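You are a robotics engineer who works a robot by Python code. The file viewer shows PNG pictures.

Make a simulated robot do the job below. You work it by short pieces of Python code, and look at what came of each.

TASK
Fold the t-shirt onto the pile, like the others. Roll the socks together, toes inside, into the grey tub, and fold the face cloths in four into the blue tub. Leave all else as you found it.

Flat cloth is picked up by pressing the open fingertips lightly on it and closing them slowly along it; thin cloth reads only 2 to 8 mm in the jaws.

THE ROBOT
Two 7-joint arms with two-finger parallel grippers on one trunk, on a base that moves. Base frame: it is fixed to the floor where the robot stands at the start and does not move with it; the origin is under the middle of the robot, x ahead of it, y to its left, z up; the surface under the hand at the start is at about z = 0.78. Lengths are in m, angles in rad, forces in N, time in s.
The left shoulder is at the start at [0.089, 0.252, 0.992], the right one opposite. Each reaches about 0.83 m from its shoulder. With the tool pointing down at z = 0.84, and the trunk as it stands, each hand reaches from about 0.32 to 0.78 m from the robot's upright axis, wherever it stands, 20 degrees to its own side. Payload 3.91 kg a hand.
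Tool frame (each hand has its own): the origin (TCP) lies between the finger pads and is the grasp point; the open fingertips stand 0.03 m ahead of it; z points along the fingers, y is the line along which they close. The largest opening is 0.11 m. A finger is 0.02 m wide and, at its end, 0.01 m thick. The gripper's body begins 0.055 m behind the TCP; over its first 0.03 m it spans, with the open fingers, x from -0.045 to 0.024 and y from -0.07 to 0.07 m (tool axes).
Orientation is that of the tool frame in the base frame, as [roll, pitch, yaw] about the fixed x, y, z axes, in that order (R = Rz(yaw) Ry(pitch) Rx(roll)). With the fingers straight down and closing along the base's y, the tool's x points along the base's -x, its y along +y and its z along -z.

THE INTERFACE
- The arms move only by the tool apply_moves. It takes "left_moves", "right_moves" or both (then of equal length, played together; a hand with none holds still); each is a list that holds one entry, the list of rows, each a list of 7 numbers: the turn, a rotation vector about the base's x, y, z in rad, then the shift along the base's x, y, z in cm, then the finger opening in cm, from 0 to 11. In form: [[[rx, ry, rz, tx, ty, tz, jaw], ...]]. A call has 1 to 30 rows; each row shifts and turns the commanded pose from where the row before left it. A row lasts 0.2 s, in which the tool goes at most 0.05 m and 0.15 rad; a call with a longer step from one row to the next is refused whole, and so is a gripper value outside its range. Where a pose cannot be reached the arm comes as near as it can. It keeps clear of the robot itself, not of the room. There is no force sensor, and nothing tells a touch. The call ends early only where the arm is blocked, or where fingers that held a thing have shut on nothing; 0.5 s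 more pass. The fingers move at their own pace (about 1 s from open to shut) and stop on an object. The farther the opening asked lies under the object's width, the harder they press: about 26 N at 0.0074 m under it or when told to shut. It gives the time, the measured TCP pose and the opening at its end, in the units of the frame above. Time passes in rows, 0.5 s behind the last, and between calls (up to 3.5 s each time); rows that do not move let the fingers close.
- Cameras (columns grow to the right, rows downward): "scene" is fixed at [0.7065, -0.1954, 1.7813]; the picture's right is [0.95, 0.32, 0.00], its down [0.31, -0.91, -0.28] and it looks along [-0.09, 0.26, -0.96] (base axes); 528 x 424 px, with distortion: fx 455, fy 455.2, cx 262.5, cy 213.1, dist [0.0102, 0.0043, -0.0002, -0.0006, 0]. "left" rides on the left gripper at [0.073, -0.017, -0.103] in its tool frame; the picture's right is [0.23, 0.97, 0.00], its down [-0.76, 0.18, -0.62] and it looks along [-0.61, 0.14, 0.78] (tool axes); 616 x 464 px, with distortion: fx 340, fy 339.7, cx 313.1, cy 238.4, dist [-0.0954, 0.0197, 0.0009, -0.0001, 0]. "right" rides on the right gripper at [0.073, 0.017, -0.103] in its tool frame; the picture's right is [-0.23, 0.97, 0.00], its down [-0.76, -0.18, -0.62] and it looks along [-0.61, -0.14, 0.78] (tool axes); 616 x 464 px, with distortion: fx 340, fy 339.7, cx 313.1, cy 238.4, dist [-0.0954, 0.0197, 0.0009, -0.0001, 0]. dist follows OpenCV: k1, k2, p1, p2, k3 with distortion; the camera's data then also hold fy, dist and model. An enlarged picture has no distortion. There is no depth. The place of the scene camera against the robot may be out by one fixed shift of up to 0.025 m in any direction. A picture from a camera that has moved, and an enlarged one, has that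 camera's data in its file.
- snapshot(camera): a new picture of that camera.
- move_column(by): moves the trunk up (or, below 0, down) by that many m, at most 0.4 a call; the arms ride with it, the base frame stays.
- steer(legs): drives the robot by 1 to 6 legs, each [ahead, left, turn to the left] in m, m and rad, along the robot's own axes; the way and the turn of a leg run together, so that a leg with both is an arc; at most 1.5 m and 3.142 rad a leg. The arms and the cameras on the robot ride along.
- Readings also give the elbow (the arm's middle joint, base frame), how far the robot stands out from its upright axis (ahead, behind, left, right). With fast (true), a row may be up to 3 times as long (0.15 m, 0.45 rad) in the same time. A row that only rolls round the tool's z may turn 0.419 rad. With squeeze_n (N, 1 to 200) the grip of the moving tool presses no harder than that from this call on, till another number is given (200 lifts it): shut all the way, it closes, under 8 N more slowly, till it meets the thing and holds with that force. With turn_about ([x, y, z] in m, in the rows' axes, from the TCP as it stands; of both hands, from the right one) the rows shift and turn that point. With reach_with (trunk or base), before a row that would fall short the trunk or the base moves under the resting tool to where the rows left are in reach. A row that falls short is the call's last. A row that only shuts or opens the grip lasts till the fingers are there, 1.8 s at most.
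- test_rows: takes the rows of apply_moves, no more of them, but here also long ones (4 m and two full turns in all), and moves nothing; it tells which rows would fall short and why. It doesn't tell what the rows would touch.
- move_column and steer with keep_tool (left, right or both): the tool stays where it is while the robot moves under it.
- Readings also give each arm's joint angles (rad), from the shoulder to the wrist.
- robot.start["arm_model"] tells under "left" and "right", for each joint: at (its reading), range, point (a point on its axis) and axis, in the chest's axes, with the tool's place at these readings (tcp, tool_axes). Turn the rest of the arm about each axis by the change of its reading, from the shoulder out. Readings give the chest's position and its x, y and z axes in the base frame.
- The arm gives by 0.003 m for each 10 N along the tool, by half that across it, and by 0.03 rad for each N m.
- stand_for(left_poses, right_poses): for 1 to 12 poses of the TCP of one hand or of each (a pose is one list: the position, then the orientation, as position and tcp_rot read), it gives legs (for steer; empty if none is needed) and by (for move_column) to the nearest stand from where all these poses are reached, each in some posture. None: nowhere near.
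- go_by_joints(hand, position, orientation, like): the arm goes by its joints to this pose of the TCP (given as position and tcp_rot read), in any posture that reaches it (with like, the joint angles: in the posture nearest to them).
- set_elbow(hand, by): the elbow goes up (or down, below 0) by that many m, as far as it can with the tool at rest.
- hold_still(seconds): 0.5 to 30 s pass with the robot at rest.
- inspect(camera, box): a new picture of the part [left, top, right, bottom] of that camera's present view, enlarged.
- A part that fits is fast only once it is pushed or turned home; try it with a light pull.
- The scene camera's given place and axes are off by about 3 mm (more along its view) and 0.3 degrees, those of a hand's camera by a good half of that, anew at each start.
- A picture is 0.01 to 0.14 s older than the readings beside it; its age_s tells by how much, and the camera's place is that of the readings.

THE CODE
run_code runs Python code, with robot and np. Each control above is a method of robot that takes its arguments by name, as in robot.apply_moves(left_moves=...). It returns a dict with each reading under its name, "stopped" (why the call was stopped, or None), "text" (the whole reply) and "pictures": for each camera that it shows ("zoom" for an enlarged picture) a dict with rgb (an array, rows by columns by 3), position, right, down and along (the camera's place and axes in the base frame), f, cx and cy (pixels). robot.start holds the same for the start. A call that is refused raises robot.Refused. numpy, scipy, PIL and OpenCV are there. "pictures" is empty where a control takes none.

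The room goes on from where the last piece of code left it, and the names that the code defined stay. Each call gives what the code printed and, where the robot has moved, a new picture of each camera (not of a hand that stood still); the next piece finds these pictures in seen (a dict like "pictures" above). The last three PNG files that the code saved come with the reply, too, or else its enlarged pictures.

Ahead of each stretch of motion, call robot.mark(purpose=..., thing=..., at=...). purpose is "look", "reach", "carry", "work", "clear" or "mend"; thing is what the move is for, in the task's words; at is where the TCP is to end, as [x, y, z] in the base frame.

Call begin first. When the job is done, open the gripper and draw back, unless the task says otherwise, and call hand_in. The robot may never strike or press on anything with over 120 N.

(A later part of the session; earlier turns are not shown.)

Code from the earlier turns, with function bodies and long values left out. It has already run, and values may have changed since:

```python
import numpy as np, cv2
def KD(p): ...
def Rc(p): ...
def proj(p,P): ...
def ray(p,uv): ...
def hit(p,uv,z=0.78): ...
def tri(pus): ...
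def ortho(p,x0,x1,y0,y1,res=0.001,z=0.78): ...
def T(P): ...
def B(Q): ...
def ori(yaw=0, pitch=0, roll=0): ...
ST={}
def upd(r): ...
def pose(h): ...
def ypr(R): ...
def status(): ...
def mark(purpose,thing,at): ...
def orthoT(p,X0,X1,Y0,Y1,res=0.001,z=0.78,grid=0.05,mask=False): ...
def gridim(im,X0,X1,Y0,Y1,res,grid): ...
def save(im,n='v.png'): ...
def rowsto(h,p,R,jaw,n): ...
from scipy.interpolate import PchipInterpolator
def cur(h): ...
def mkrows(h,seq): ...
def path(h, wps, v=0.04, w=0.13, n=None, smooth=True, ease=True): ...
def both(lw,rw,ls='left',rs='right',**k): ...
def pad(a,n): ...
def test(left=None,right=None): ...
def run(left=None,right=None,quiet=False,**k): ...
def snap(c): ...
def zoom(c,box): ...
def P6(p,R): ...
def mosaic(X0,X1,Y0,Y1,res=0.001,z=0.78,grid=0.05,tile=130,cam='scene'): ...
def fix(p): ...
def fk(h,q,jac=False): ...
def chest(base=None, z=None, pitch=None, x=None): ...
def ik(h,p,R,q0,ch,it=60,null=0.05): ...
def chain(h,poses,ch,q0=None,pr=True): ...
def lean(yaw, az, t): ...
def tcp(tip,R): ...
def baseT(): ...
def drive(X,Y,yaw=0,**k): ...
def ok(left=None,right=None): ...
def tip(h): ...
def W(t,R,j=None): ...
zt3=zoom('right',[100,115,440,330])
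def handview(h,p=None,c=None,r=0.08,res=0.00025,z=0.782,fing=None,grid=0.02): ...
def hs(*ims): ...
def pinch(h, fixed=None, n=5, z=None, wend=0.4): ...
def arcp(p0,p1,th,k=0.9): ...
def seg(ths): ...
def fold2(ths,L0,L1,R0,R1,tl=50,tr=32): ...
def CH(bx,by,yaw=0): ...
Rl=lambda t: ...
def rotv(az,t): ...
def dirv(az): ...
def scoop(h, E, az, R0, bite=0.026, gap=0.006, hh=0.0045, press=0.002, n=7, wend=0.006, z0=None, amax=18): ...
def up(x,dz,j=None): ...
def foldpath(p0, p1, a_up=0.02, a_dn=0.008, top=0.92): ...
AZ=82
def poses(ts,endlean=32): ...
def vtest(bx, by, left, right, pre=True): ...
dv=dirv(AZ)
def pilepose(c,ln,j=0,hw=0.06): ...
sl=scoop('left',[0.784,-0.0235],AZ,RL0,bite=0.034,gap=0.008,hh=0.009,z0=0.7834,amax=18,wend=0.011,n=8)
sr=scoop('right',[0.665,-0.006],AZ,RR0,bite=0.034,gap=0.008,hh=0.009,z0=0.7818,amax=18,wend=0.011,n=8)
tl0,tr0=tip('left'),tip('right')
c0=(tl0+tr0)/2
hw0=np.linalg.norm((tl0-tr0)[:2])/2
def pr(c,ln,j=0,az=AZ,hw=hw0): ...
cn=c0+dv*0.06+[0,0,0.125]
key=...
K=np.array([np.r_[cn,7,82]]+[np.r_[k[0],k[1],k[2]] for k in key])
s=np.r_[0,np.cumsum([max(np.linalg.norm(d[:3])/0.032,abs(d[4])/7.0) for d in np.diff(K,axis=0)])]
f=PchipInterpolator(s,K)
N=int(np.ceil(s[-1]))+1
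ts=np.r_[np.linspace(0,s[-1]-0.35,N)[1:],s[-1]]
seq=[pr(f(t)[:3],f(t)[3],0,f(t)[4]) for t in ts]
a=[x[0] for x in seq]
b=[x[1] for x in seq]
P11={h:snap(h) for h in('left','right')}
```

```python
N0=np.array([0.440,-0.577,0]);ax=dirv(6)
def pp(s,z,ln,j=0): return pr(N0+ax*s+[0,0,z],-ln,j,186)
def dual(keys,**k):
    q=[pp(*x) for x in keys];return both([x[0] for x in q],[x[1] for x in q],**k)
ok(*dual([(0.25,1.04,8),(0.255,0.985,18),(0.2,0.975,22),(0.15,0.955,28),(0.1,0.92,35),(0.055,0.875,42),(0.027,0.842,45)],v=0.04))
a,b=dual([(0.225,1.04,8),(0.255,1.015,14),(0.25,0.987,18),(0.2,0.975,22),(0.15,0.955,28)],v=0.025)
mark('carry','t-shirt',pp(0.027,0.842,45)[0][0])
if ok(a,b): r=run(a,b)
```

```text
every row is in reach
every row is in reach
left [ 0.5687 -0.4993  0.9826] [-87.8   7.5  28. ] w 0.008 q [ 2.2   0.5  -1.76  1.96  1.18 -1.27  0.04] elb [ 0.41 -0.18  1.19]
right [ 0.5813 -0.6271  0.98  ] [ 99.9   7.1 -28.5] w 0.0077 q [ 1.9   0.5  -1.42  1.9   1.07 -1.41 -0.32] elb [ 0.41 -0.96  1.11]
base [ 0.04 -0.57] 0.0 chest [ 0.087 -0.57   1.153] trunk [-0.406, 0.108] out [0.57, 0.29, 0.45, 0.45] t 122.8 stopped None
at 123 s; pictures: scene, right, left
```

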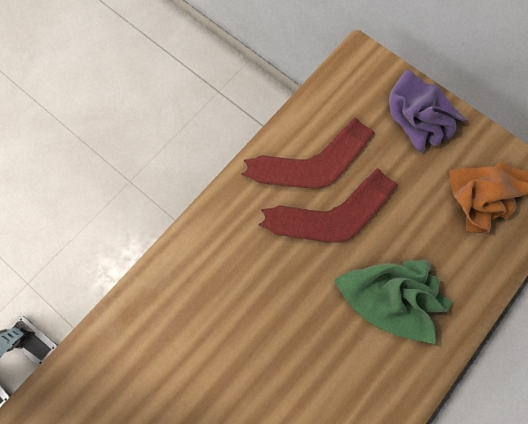

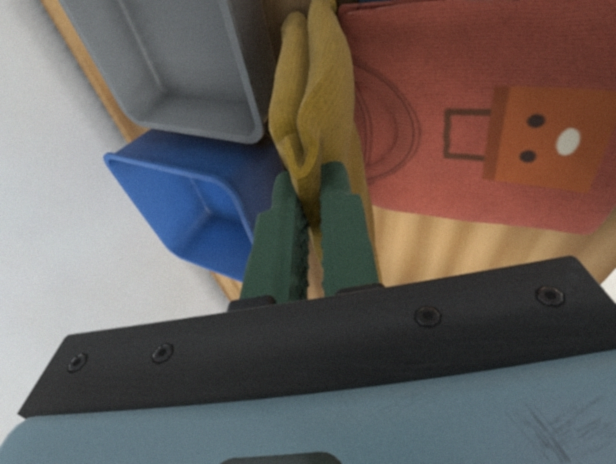

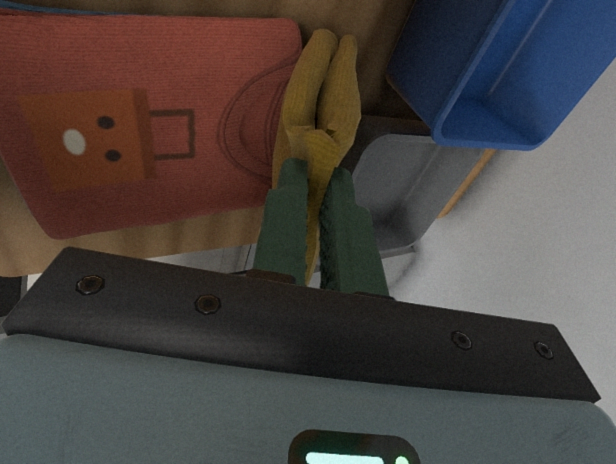

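```python
a,b=dual([(0.1,0.922,35),(0.058,0.88,42),(0.032,0.848,45)],v=0.02)
if ok(a,b):
    r=run(a,b)
    P12={h:snap(h) for h in('left','right')}
    save(hs(orthoT(P12['left'],0.36,0.8,-0.72,-0.42,0.0006,z=0.825),orthoT(P12['right'],0.36,0.8,-0.72,-0.42,0.0006,z=0.825)),'a.png')
```

```text
every row is in reach
left [ 0.4437 -0.5137  0.8703] [-89.7   5.6  45.4] w 0.008 q [ 1.96  0.33 -2.05  2.34  0.45 -1.64  0.66] elb [ 0.43 -0.24  1.11]
right [ 0.457  -0.6403  0.8687] [101.9   5.6 -45. ] w 0.0077 q [ 1.61  0.6  -1.72  2.36  0.27 -1.5   0.09] elb [ 0.37 -0.99  1.02]
base [ 0.04 -0.57] 0.0 chest [ 0.087 -0.57   1.152] trunk [-0.406, 0.108] out [0.46, 0.29, 0.41, 0.48] t 125.8 stopped None
at 126 s; pictures: scene, right, left, a.png
```

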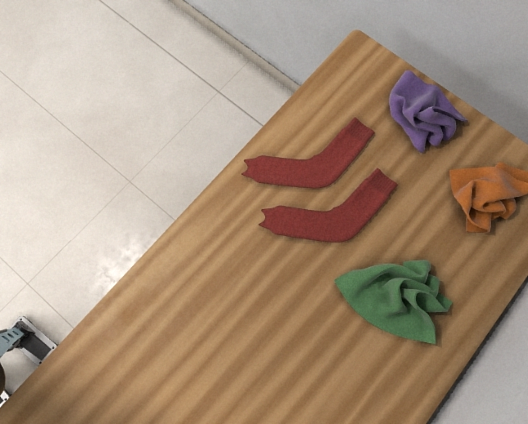

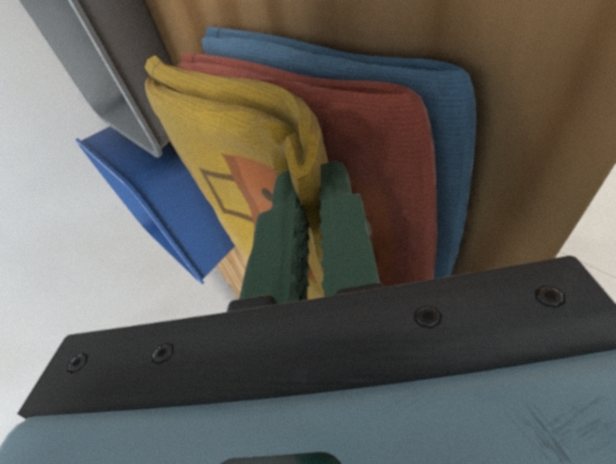

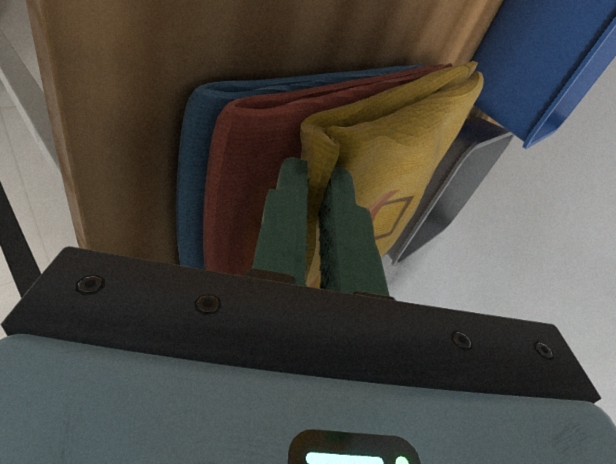

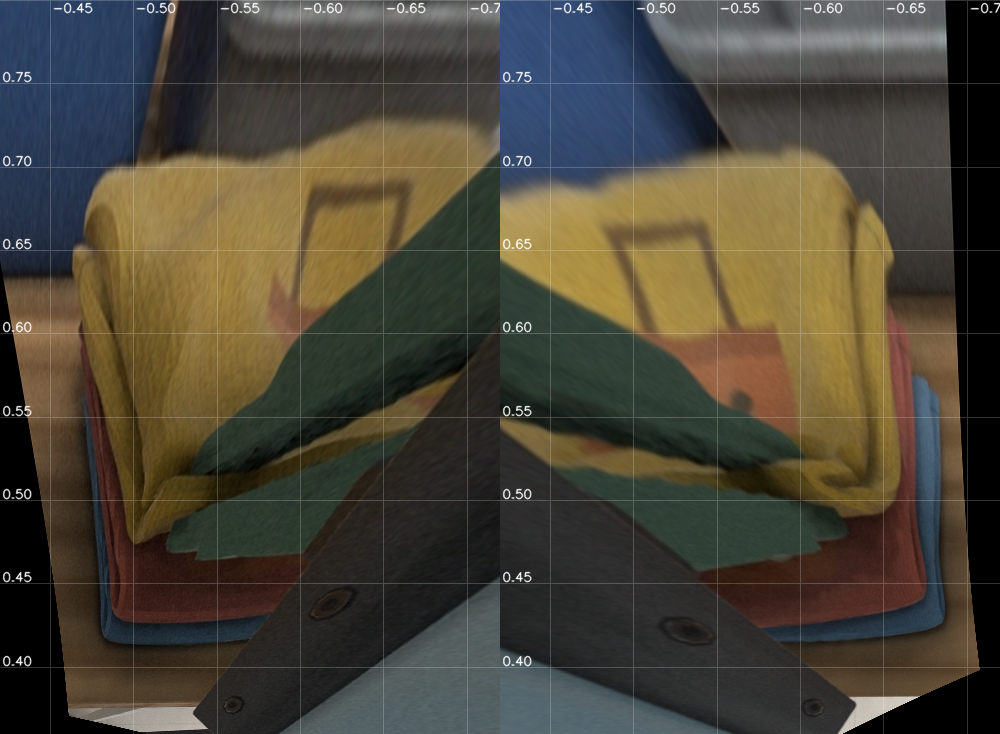

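```python
keys=[(0.026,0.843,45,0),(0.022,0.841,45,0),(0.022,0.842,45,1.7),(0.021,0.844,45,2.5),(0.012,0.846,45,2.8),(-0.004,0.851,44,3.0),(-0.018,0.866,38,3.0),(-0.02,0.895,30,3.0),(-0.01,0.93,22,3.0),(0.005,0.965,15,3.0),(0.015,0.985,11,3.0)]
q=[pp(*x) for x in keys];a=[x[0] for x in q];b=[x[1] for x in q]
mark('clear','t-shirt',a[-1][0])
if ok(a,b):
    r=run(a,b)
    P13={h:snap(h) for h in('left','right')}
    save(hs(orthoT(P13['left'],0.36,0.76,-0.72,-0.42,0.0006,z=0.835),orthoT(P13['right'],0.36,0.76,-0.72,-0.42,0.0006,z=0.835)),'a.png')
```

```text
every row is in reach
left [ 0.4425 -0.5119  1.014 ] [-85.6   7.7  11.2] w 0.0306 q [ 2.14  0.51 -1.5   2.18  1.51 -1.52  0.2 ] elb [ 0.41 -0.18  1.18]
right [ 0.4565 -0.6404  1.0138] [ 97.7   8.  -10.9] w 0.0309 q [ 1.9   0.53 -1.25  2.15  1.44 -1.69 -0.12] elb [ 0.4  -0.97  1.11]
base [ 0.04 -0.57] 0.0 chest [ 0.087 -0.57   1.153] trunk [-0.406, 0.108] out [0.47, 0.29, 0.45, 0.47] t 129.3 stopped None
at 129 s; pictures: scene, right, left, a.png
```

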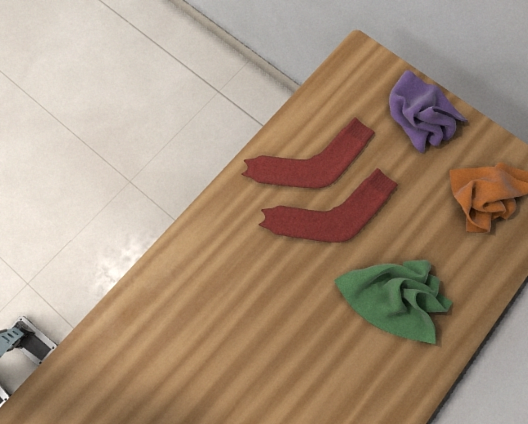

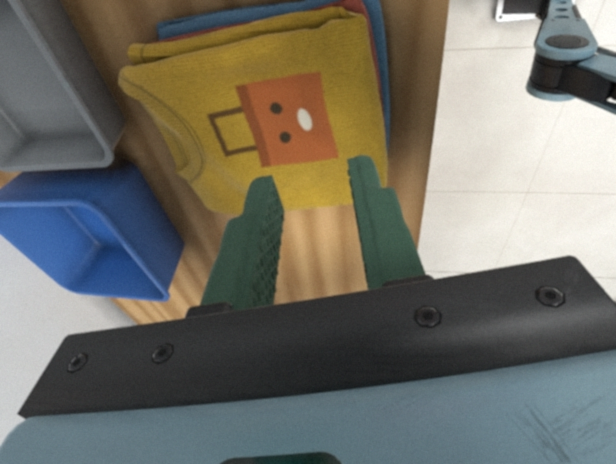

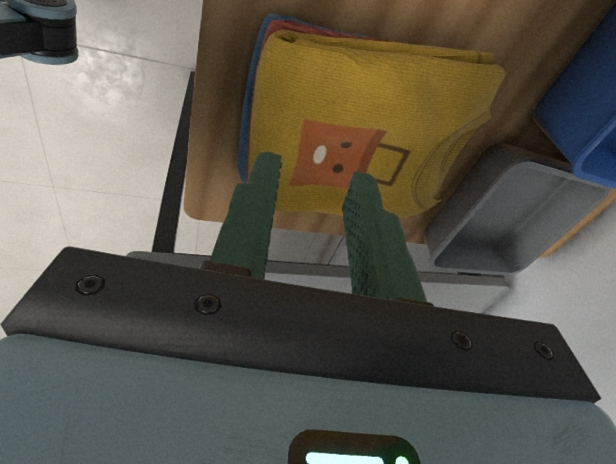

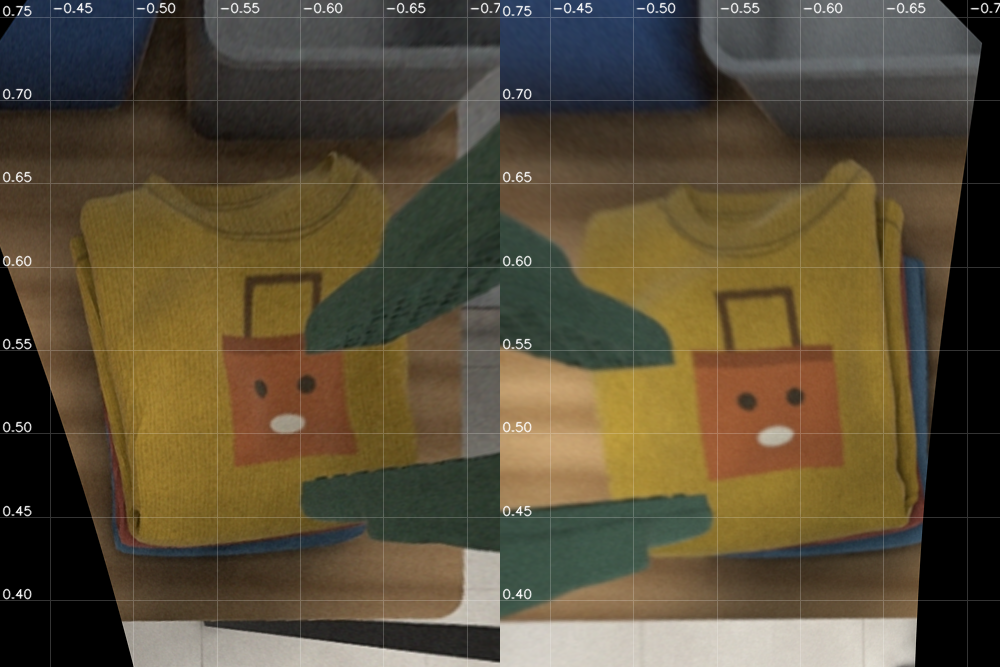

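```python
save(hs(zoom('left',[210,0,530,240])['rgb'],zoom('right',[100,0,420,240])['rgb']),'a.png')
zb=0.888;zg=0.838
save(np.vstack([hs(orthoT(zt3,0.68,1.0,-0.78,-0.28,0.0008,z=zb),orthoT(P11['right'],0.68,1.0,-0.78,-0.28,0.0008,z=zb)),hs(orthoT(P11['left'],0.68,1.0,-0.78,-0.28,0.0008,z=zg),orthoT(P11['right'],0.68,1.0,-0.78,-0.28,0.0008,z=zg))]),'b.png')
save(mosaic(0.38,0.78,0.24,0.68,0.0004,z=0.783,grid=0.02,tile=100),'c.png')
```

```text
at 129 s; pictures: a.png, b.png, c.png
```

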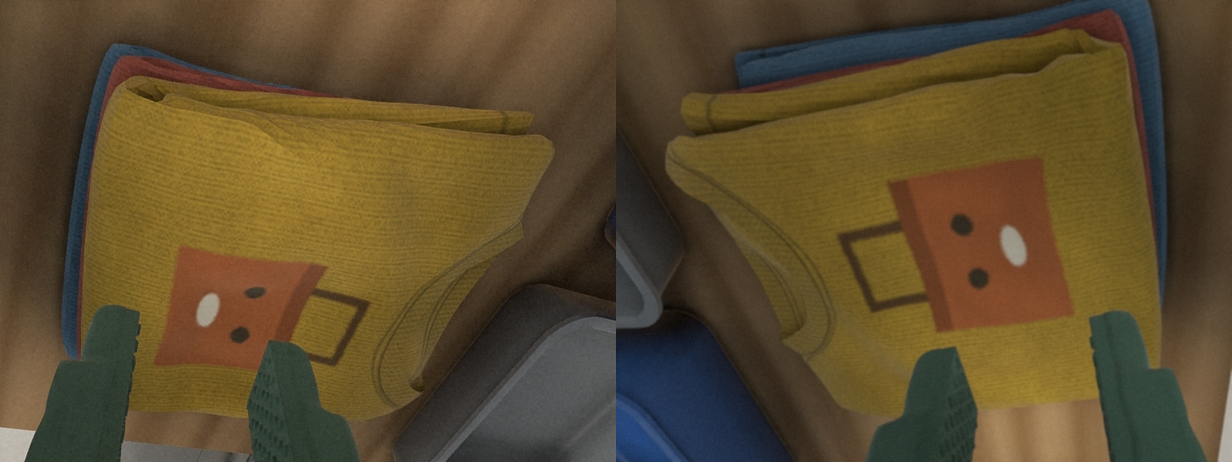

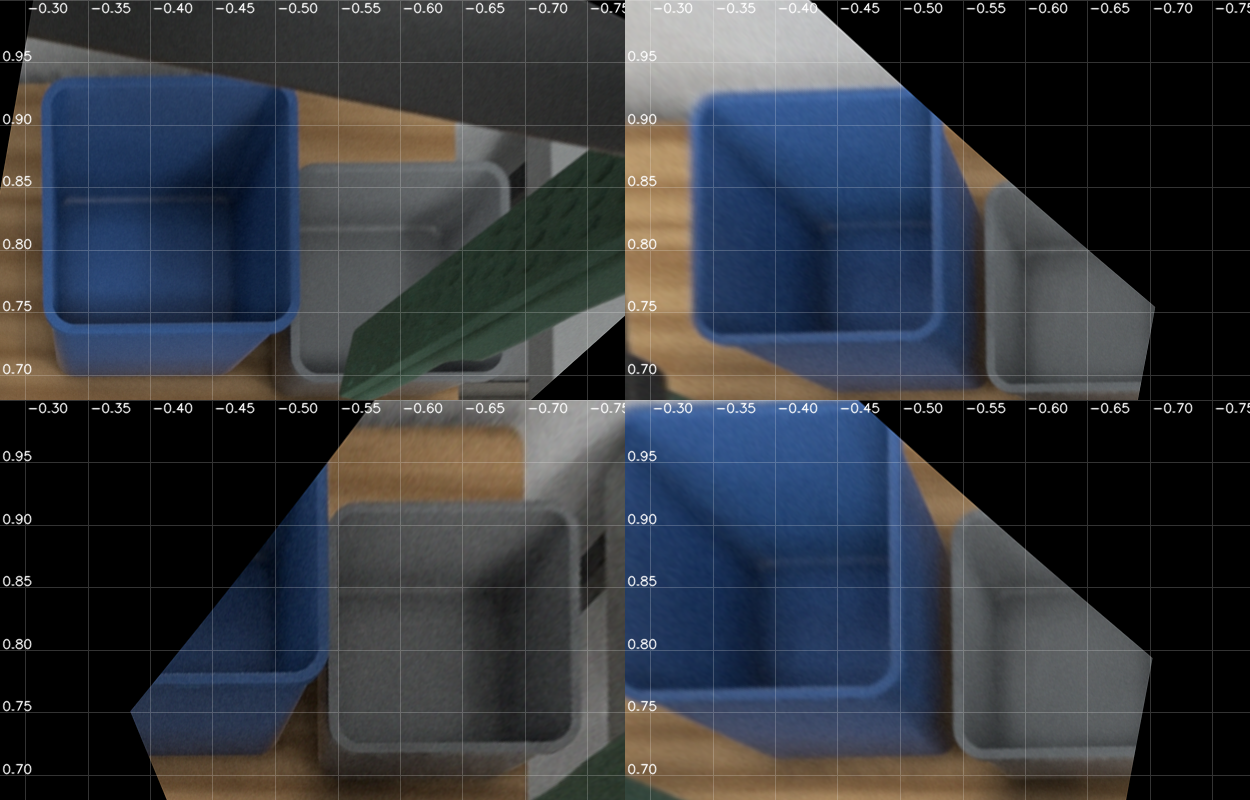

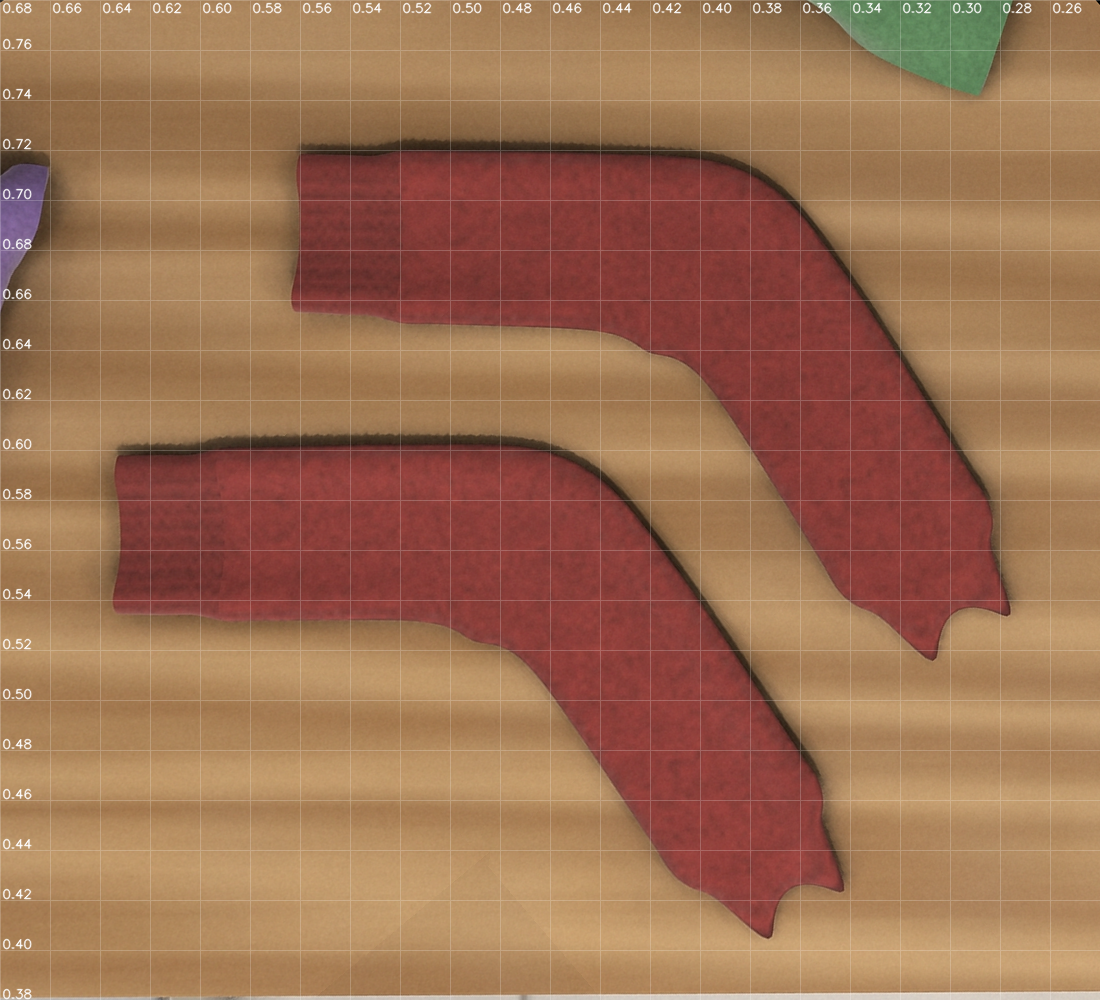

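```python
ZT={'left':0.782,'right':0.7805}
mark('reach','socks',[0.435,0.368,0.86])
drive(0.10,0.37)
sl=scoop('left',[0.567,0.633],-90,ori(0),bite=0.024,gap=0.007,hh=0.004,n=6)
sr=scoop('right',[0.425,0.361],33,ori(123),bite=0.021,gap=0.018,hh=0.004,n=7)
a,b=both([up(sl[0],0.045)],[up(sr[0],0.045)],v=0.045,w=0.14)
if ok(a,b):
    r=run(a,b)
    save(hs(handview('left',z=0.785,fing=(sl[0][0]+0.03*sl[0][1].apply([0,0,1]),sl[0][1],sl[0][2]/100)),handview('right',z=0.784,fing=(sr[0][0]+0.03*sr[0][1].apply([0,0,1]),sr[0][1],sr[0][2]/100))),'a.png')
```

```text
base [ 0.105  0.376 -0.21 ]
every row is in reach
left [0.5665 0.6266 0.8585] [ 0.2  0.1 -6. ] w 0.0306 q [ 1.81  0.97 -1.61  1.95  1.44 -1.33  0.99] elb [0.38 0.89 1.1 ]
right [0.4246 0.3611 0.8559] [122.7  -0.2  -4.9] w 0.0371 q [ 1.68  0.31 -1.6   2.19  1.13 -1.63 -0.28] elb [0.47 0.05 1.03]
base [0.105 0.376] -0.2 chest [0.15  0.377 1.153] trunk [-0.407, 0.107] out [0.51, 0.29, 0.58, 0.38] t 141.4 stopped None
at 141 s; pictures: scene, right, left, a.png
```

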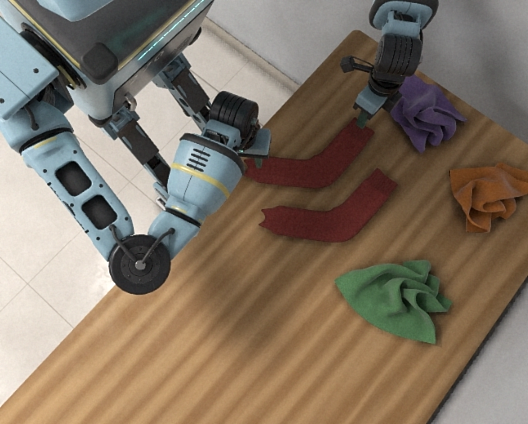

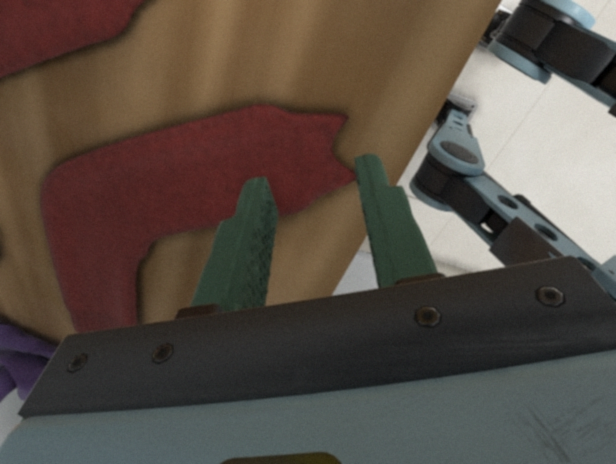

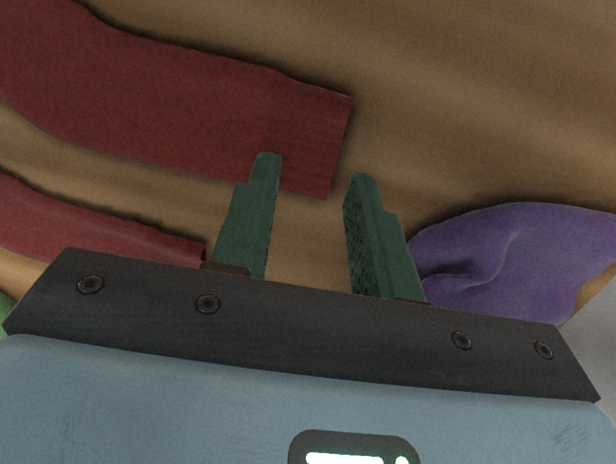

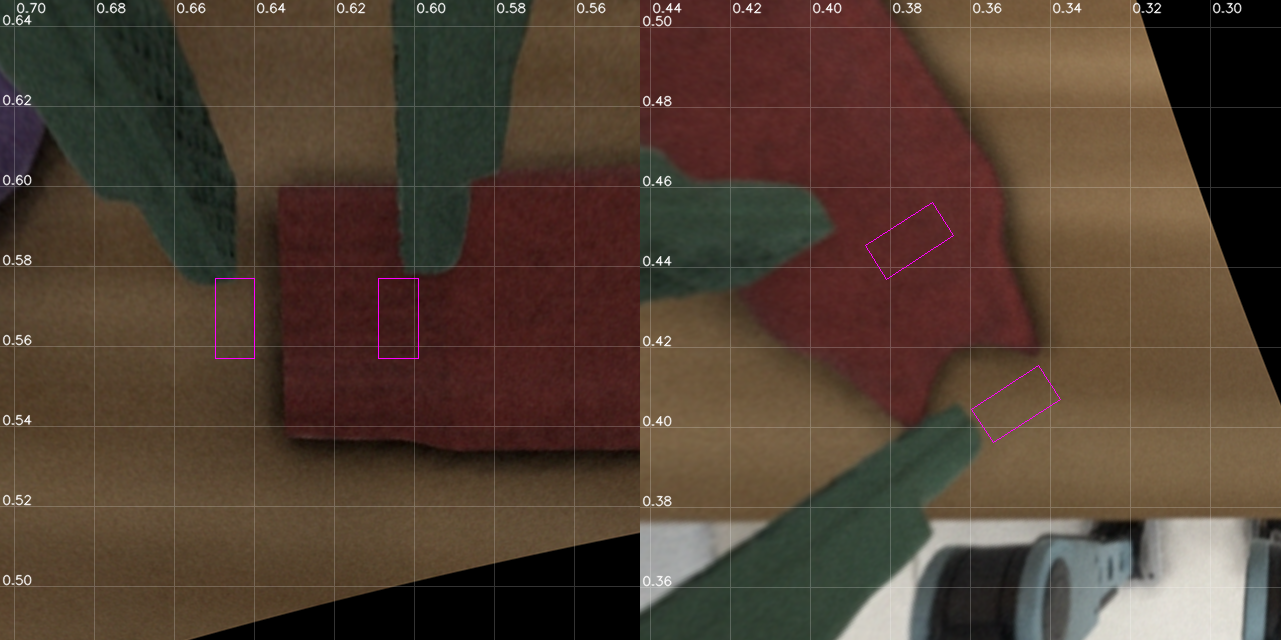

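```python
sl=scoop('left',[0.568,0.633],-90,ori(0),bite=0.024,gap=0.007,hh=0.004,n=6)
sr=scoop('right',[0.419,0.365],33,ori(123),bite=0.021,gap=0.014,hh=0.004,n=6)
a,b=both([up(sl[0],0.01),sl[0]],[up(sr[0],0.01),sr[0]],v=0.02)
mark('reach','socks',sr[0][0])
r=run(a,b,quiet=True)
e={h:(pose(h)[0]-s[0][0]) for h,s in(('left',sl),('right',sr))};print(e)
save(hs(zoom('left',[200,80,440,260])['rgb'],zoom('right',[200,80,440,260])['rgb']),'a.png')
if 0.001<e['left'][2]<0.0042 and 0.001<e['right'][2]<0.0042:
    mark('work','socks',sr[-1][0])
    r=run(sl[1:]+[sl[-1]],sr[1:]+[sr[-1]])
    save(hs(zoom('left',[200,80,440,260])['rgb'],zoom('right',[200,80,440,260])['rgb']),'b.png')
```

```text
{'left': array([ 0.00027442, -0.0009574 ,  0.00274795]), 'right': array([0.00049851, 0.00053018, 0.00255799])}
left off by [-0.0003 -0.0021  0.0029] 0.004
left [0.5677 0.6183 0.8148] [  0.2   0.1 -16.5] w 0.0024 q [ 1.69  1.   -1.59  1.88  1.49 -1.11  0.86] elb [0.36 0.89 1.07]
right [0.4271 0.3706 0.8119] [122.9  -0.2 -16.6] w 0.0 q [ 1.6   0.33 -1.74  2.22  0.79 -1.52 -0.23] elb [0.46 0.04 1.01]
base [0.105 0.376] -0.2 chest [0.149 0.377 1.153] trunk [-0.407, 0.107] out [0.51, 0.29, 0.58, 0.4] t 144.7 stopped None
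at 145 s; pictures: scene, right, left, a.png, b.png
```

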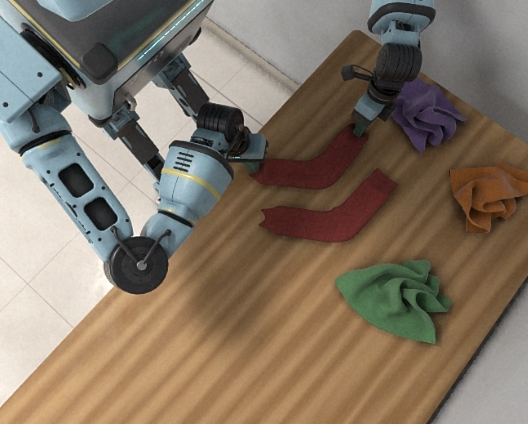

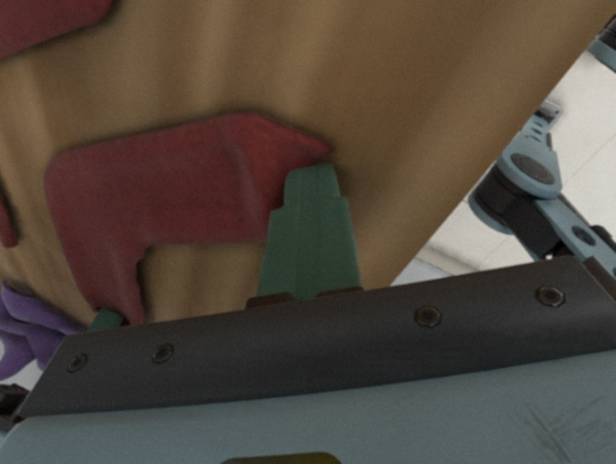

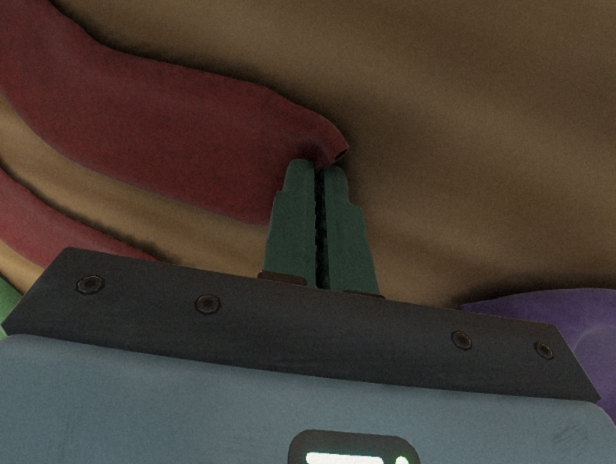

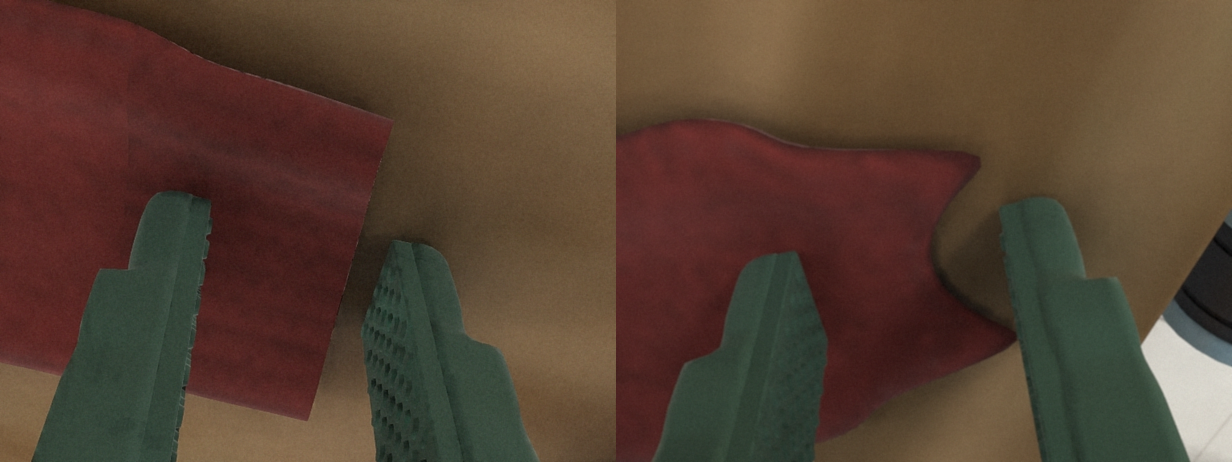

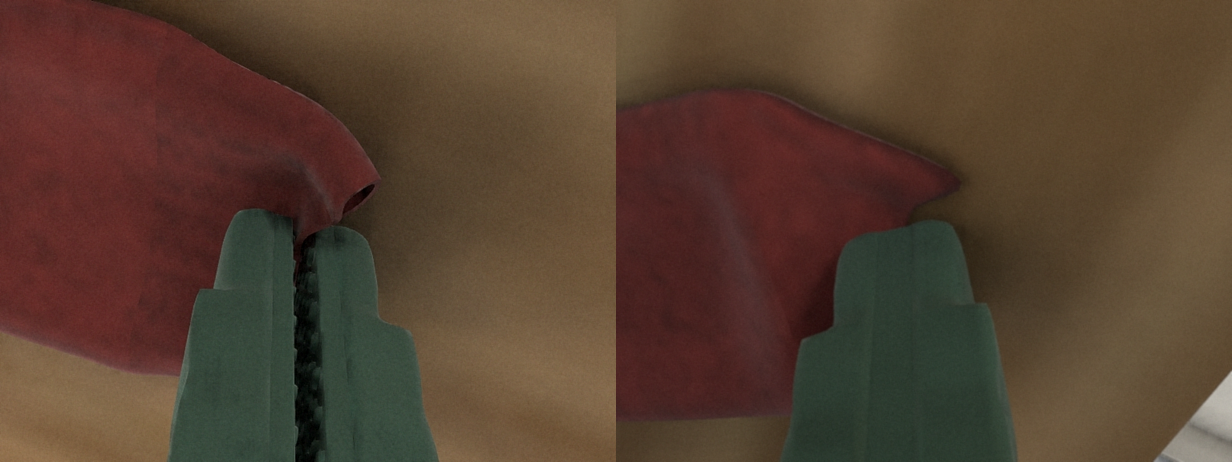

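```python
mark('mend','socks',[0.44,0.38,0.825])
Rr_=rotv(33,4)*ori(123)
b=[W([0.435,0.3755,0.79],rotv(33,13)*ori(123),0),W([0.439,0.378,0.798],rotv(33,8)*ori(123),1.8),W([0.441,0.3795,0.80],Rr_,3.6)]
r=run(None,b);save(hs(handview('right',z=0.784,r=0.06,res=0.0002),handview('left',z=0.784,r=0.06,res=0.0002)),'a.png')
```

```text
left [0.5678 0.6185 0.8148] [  0.2  -0.  -16.7] w 0.0024 q [ 1.69  1.   -1.59  1.87  1.5  -1.11  0.85] elb [0.36 0.89 1.07]
right [0.4397 0.3787 0.83  ] [ 1.23e+02  1.00e-01 -4.20e+00] w 0.036 q [ 1.65  0.26 -1.64  2.06  1.11 -1.57 -0.35] elb [0.47 0.07 1.02]
base [0.105 0.376] -0.2 chest [0.149 0.377 1.153] trunk [-0.407, 0.107] out [0.51, 0.29, 0.58, 0.37] t 145.8 stopped None
at 146 s; pictures: scene, right, a.png
```

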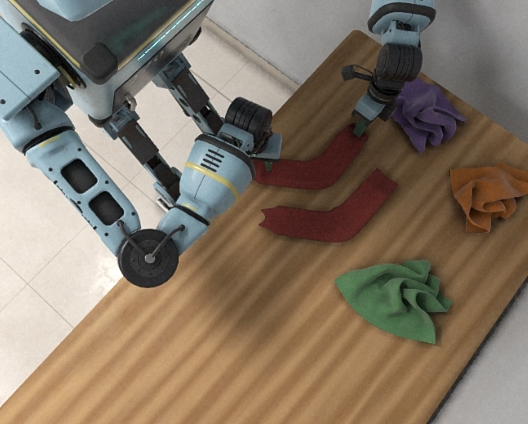

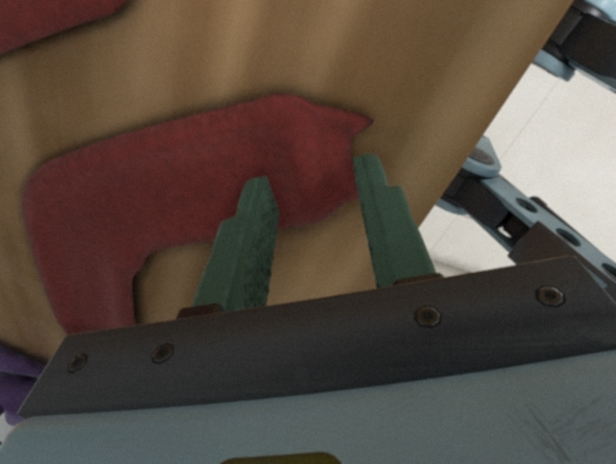

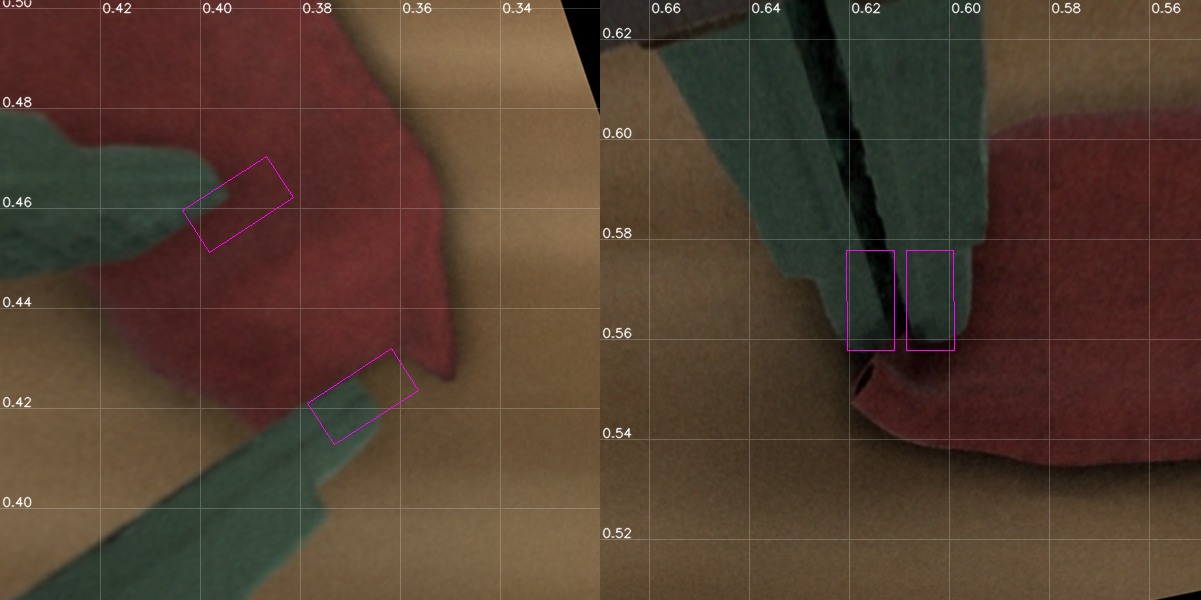

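```python
sr=scoop('right',[0.427,0.3705],33,ori(123),bite=0.026,gap=0.008,hh=0.0018,n=6,z0=0.781,press=0.0025)
mark('mend','socks',sr[-1][0])
r=run(None,[up(sr[0],0.008),up(sr[0],0.002),sr[0],sr[0]]+sr[1:]+[sr[-1]])
save(zoom('right',[200,80,440,260])['rgb'],'b.png')
```

```text
left [0.5678 0.6185 0.8148] [  0.2  -0.  -16.7] w 0.0024 q [ 1.69  1.   -1.59  1.87  1.5  -1.11  0.85] elb [0.36 0.89 1.07]
right [0.4434 0.3815 0.812 ] [ 1.23e+02  1.00e-01 -7.50e+00] w 0.0031 q [ 1.62  0.27 -1.67  2.06  1.01 -1.53 -0.34] elb [0.47 0.06 1.01]
base [0.105 0.376] -0.2 chest [0.149 0.377 1.153] trunk [-0.407, 0.107] out [0.51, 0.29, 0.58, 0.37] t 148.6 stopped None
at 149 s; pictures: scene, right, b.png
```

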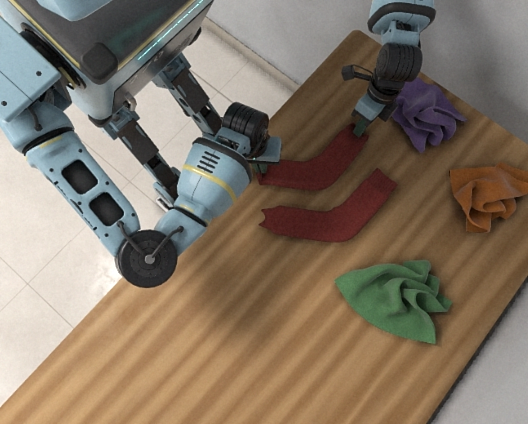

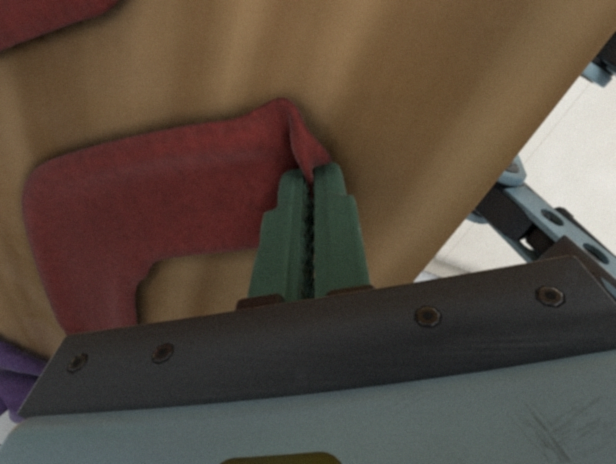

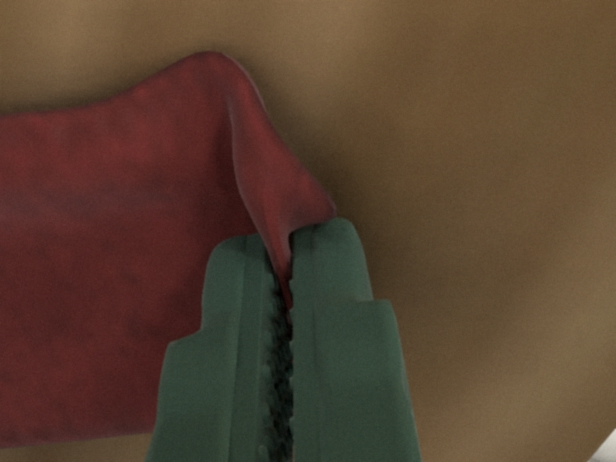

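```python
tl0,tr0=tip('left'),tip('right');print(tl0,tr0)
nh=np.array([0.86,-0.51,0]);tl1=np.array([0.687,0.5385,0.79]);tr1=np.array([0.558,0.316,0.788])
def sp(f,u,z,ln=0,j=0,ll=12,lr=10):
    azh=-31
    return W(tl0+(tl1-tl0)*f+nh*u+[0,0,z],rotv(azh,ln)*rotv(-90,ll)*ori(-f),j),W(tr0+(tr1-tr0)*f+nh*u+[0,0,z],rotv(azh,ln)*rotv(33,lr)*ori(123-f),j)
def dual2(keys,**k):
    q=[sp(*x) for x in keys];return both([x[0] for x in q],[x[1] for x in q],**k)
k1=[(0,0.004,0.02),(0,0.03,0.07),(0.1,0.075,0.115),(0.6,0.09,0.125),(1,0.095,0.115)]
k2=[(1,0.095,0.095,5),(1,0.06,0.082,10),(1,0.028,0.057,10),(1,0.008,0.028,5),(1,0,0.006,0)]
ok(*dual2(k1+k2,v=0.04))
a,b=dual2(k1,v=0.035)
mark('carry','socks',tcp(tr1,ori(123)))
if ok(a,b): r=run(a,b);save(mosaic(0.48,0.85,0.22,0.62,0.0005,z=0.783),'a.png')
```

```text
[0.56779853 0.60983322 0.78606638] [0.44664905 0.38371679 0.78225551]
every row is in reach
every row is in reach
left [0.7686 0.4954 0.9357] [ -1.    0.3 -12.1] w 0.0024 q [ 1.96  0.26 -1.49  0.86  1.65 -1.45  0.57] elb [0.5  0.68 1.12]
right [0.6364 0.2652 0.9329] [122.  -0. -10.] w 0.0031 q [ 1.86  0.55 -1.42  1.74  1.34 -1.51 -0.96] elb [ 0.46 -0.02  1.1 ]
base [0.105 0.376] -0.2 chest [0.15  0.377 1.153] trunk [-0.407, 0.107] out [0.71, 0.29, 0.38, 0.47] t 151.1 stopped None
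at 151 s; pictures: scene, right, left, a.png
```

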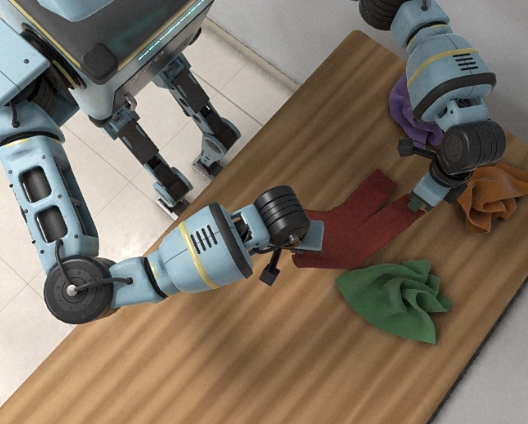

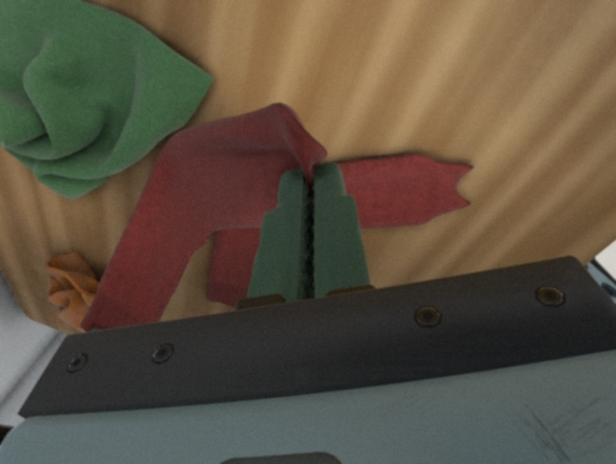

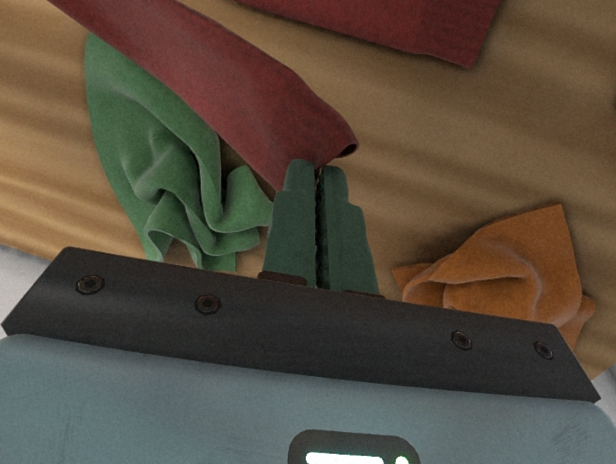

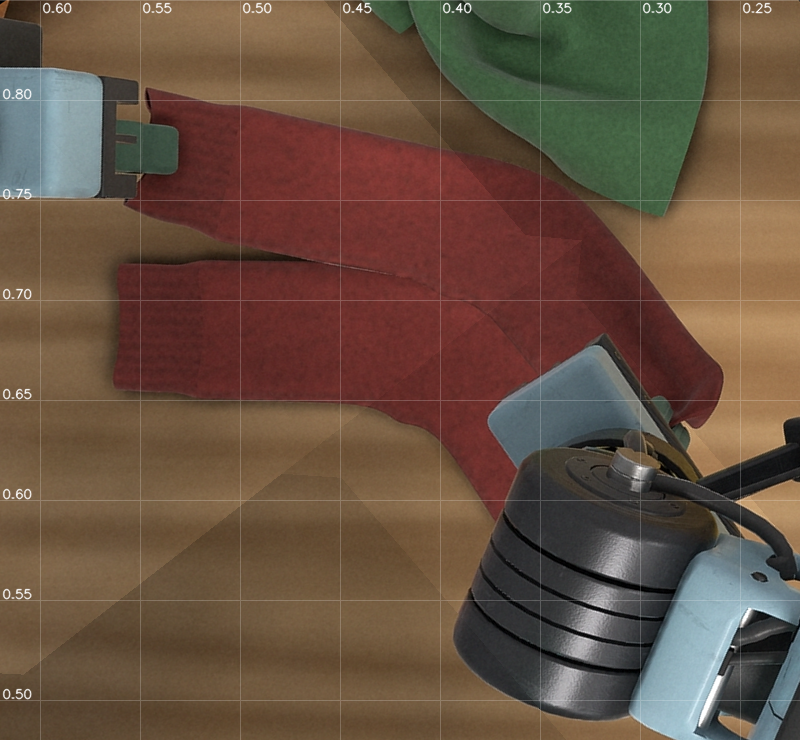

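```python
a,b=dual2([(1,0.055,0.092,3),(1,0.034,0.06,4),(1,0.012,0.03,2),(1,0,0.003,0)],v=0.022)
if ok(a,b):
    r=run(a,b);save(mosaic(0.48,0.78,0.24,0.62,0.0005,z=0.785),'a.png')
    save(hs(handview('left',z=0.785),handview('right',z=0.785)),'b.png')
```

```text
every row is in reach
left [0.687  0.5435 0.8236] [ -0.7   0.2 -11.9] w 0.0024 q [ 1.77  0.56 -1.56  1.35  1.53 -1.25  0.76] elb [0.46 0.78 1.07]
right [0.5545 0.3138 0.8212] [121.7   0.3 -10.1] w 0.0031 q [ 1.67  0.48 -1.58  1.9   1.08 -1.4  -0.68] elb [ 0.46 -0.    1.04]
base [0.105 0.376] -0.2 chest [0.15  0.377 1.152] trunk [-0.407, 0.107] out [0.63, 0.29, 0.47, 0.44] t 153.3 stopped None
at 154 s; pictures: scene, right, left, a.png, b.png
```

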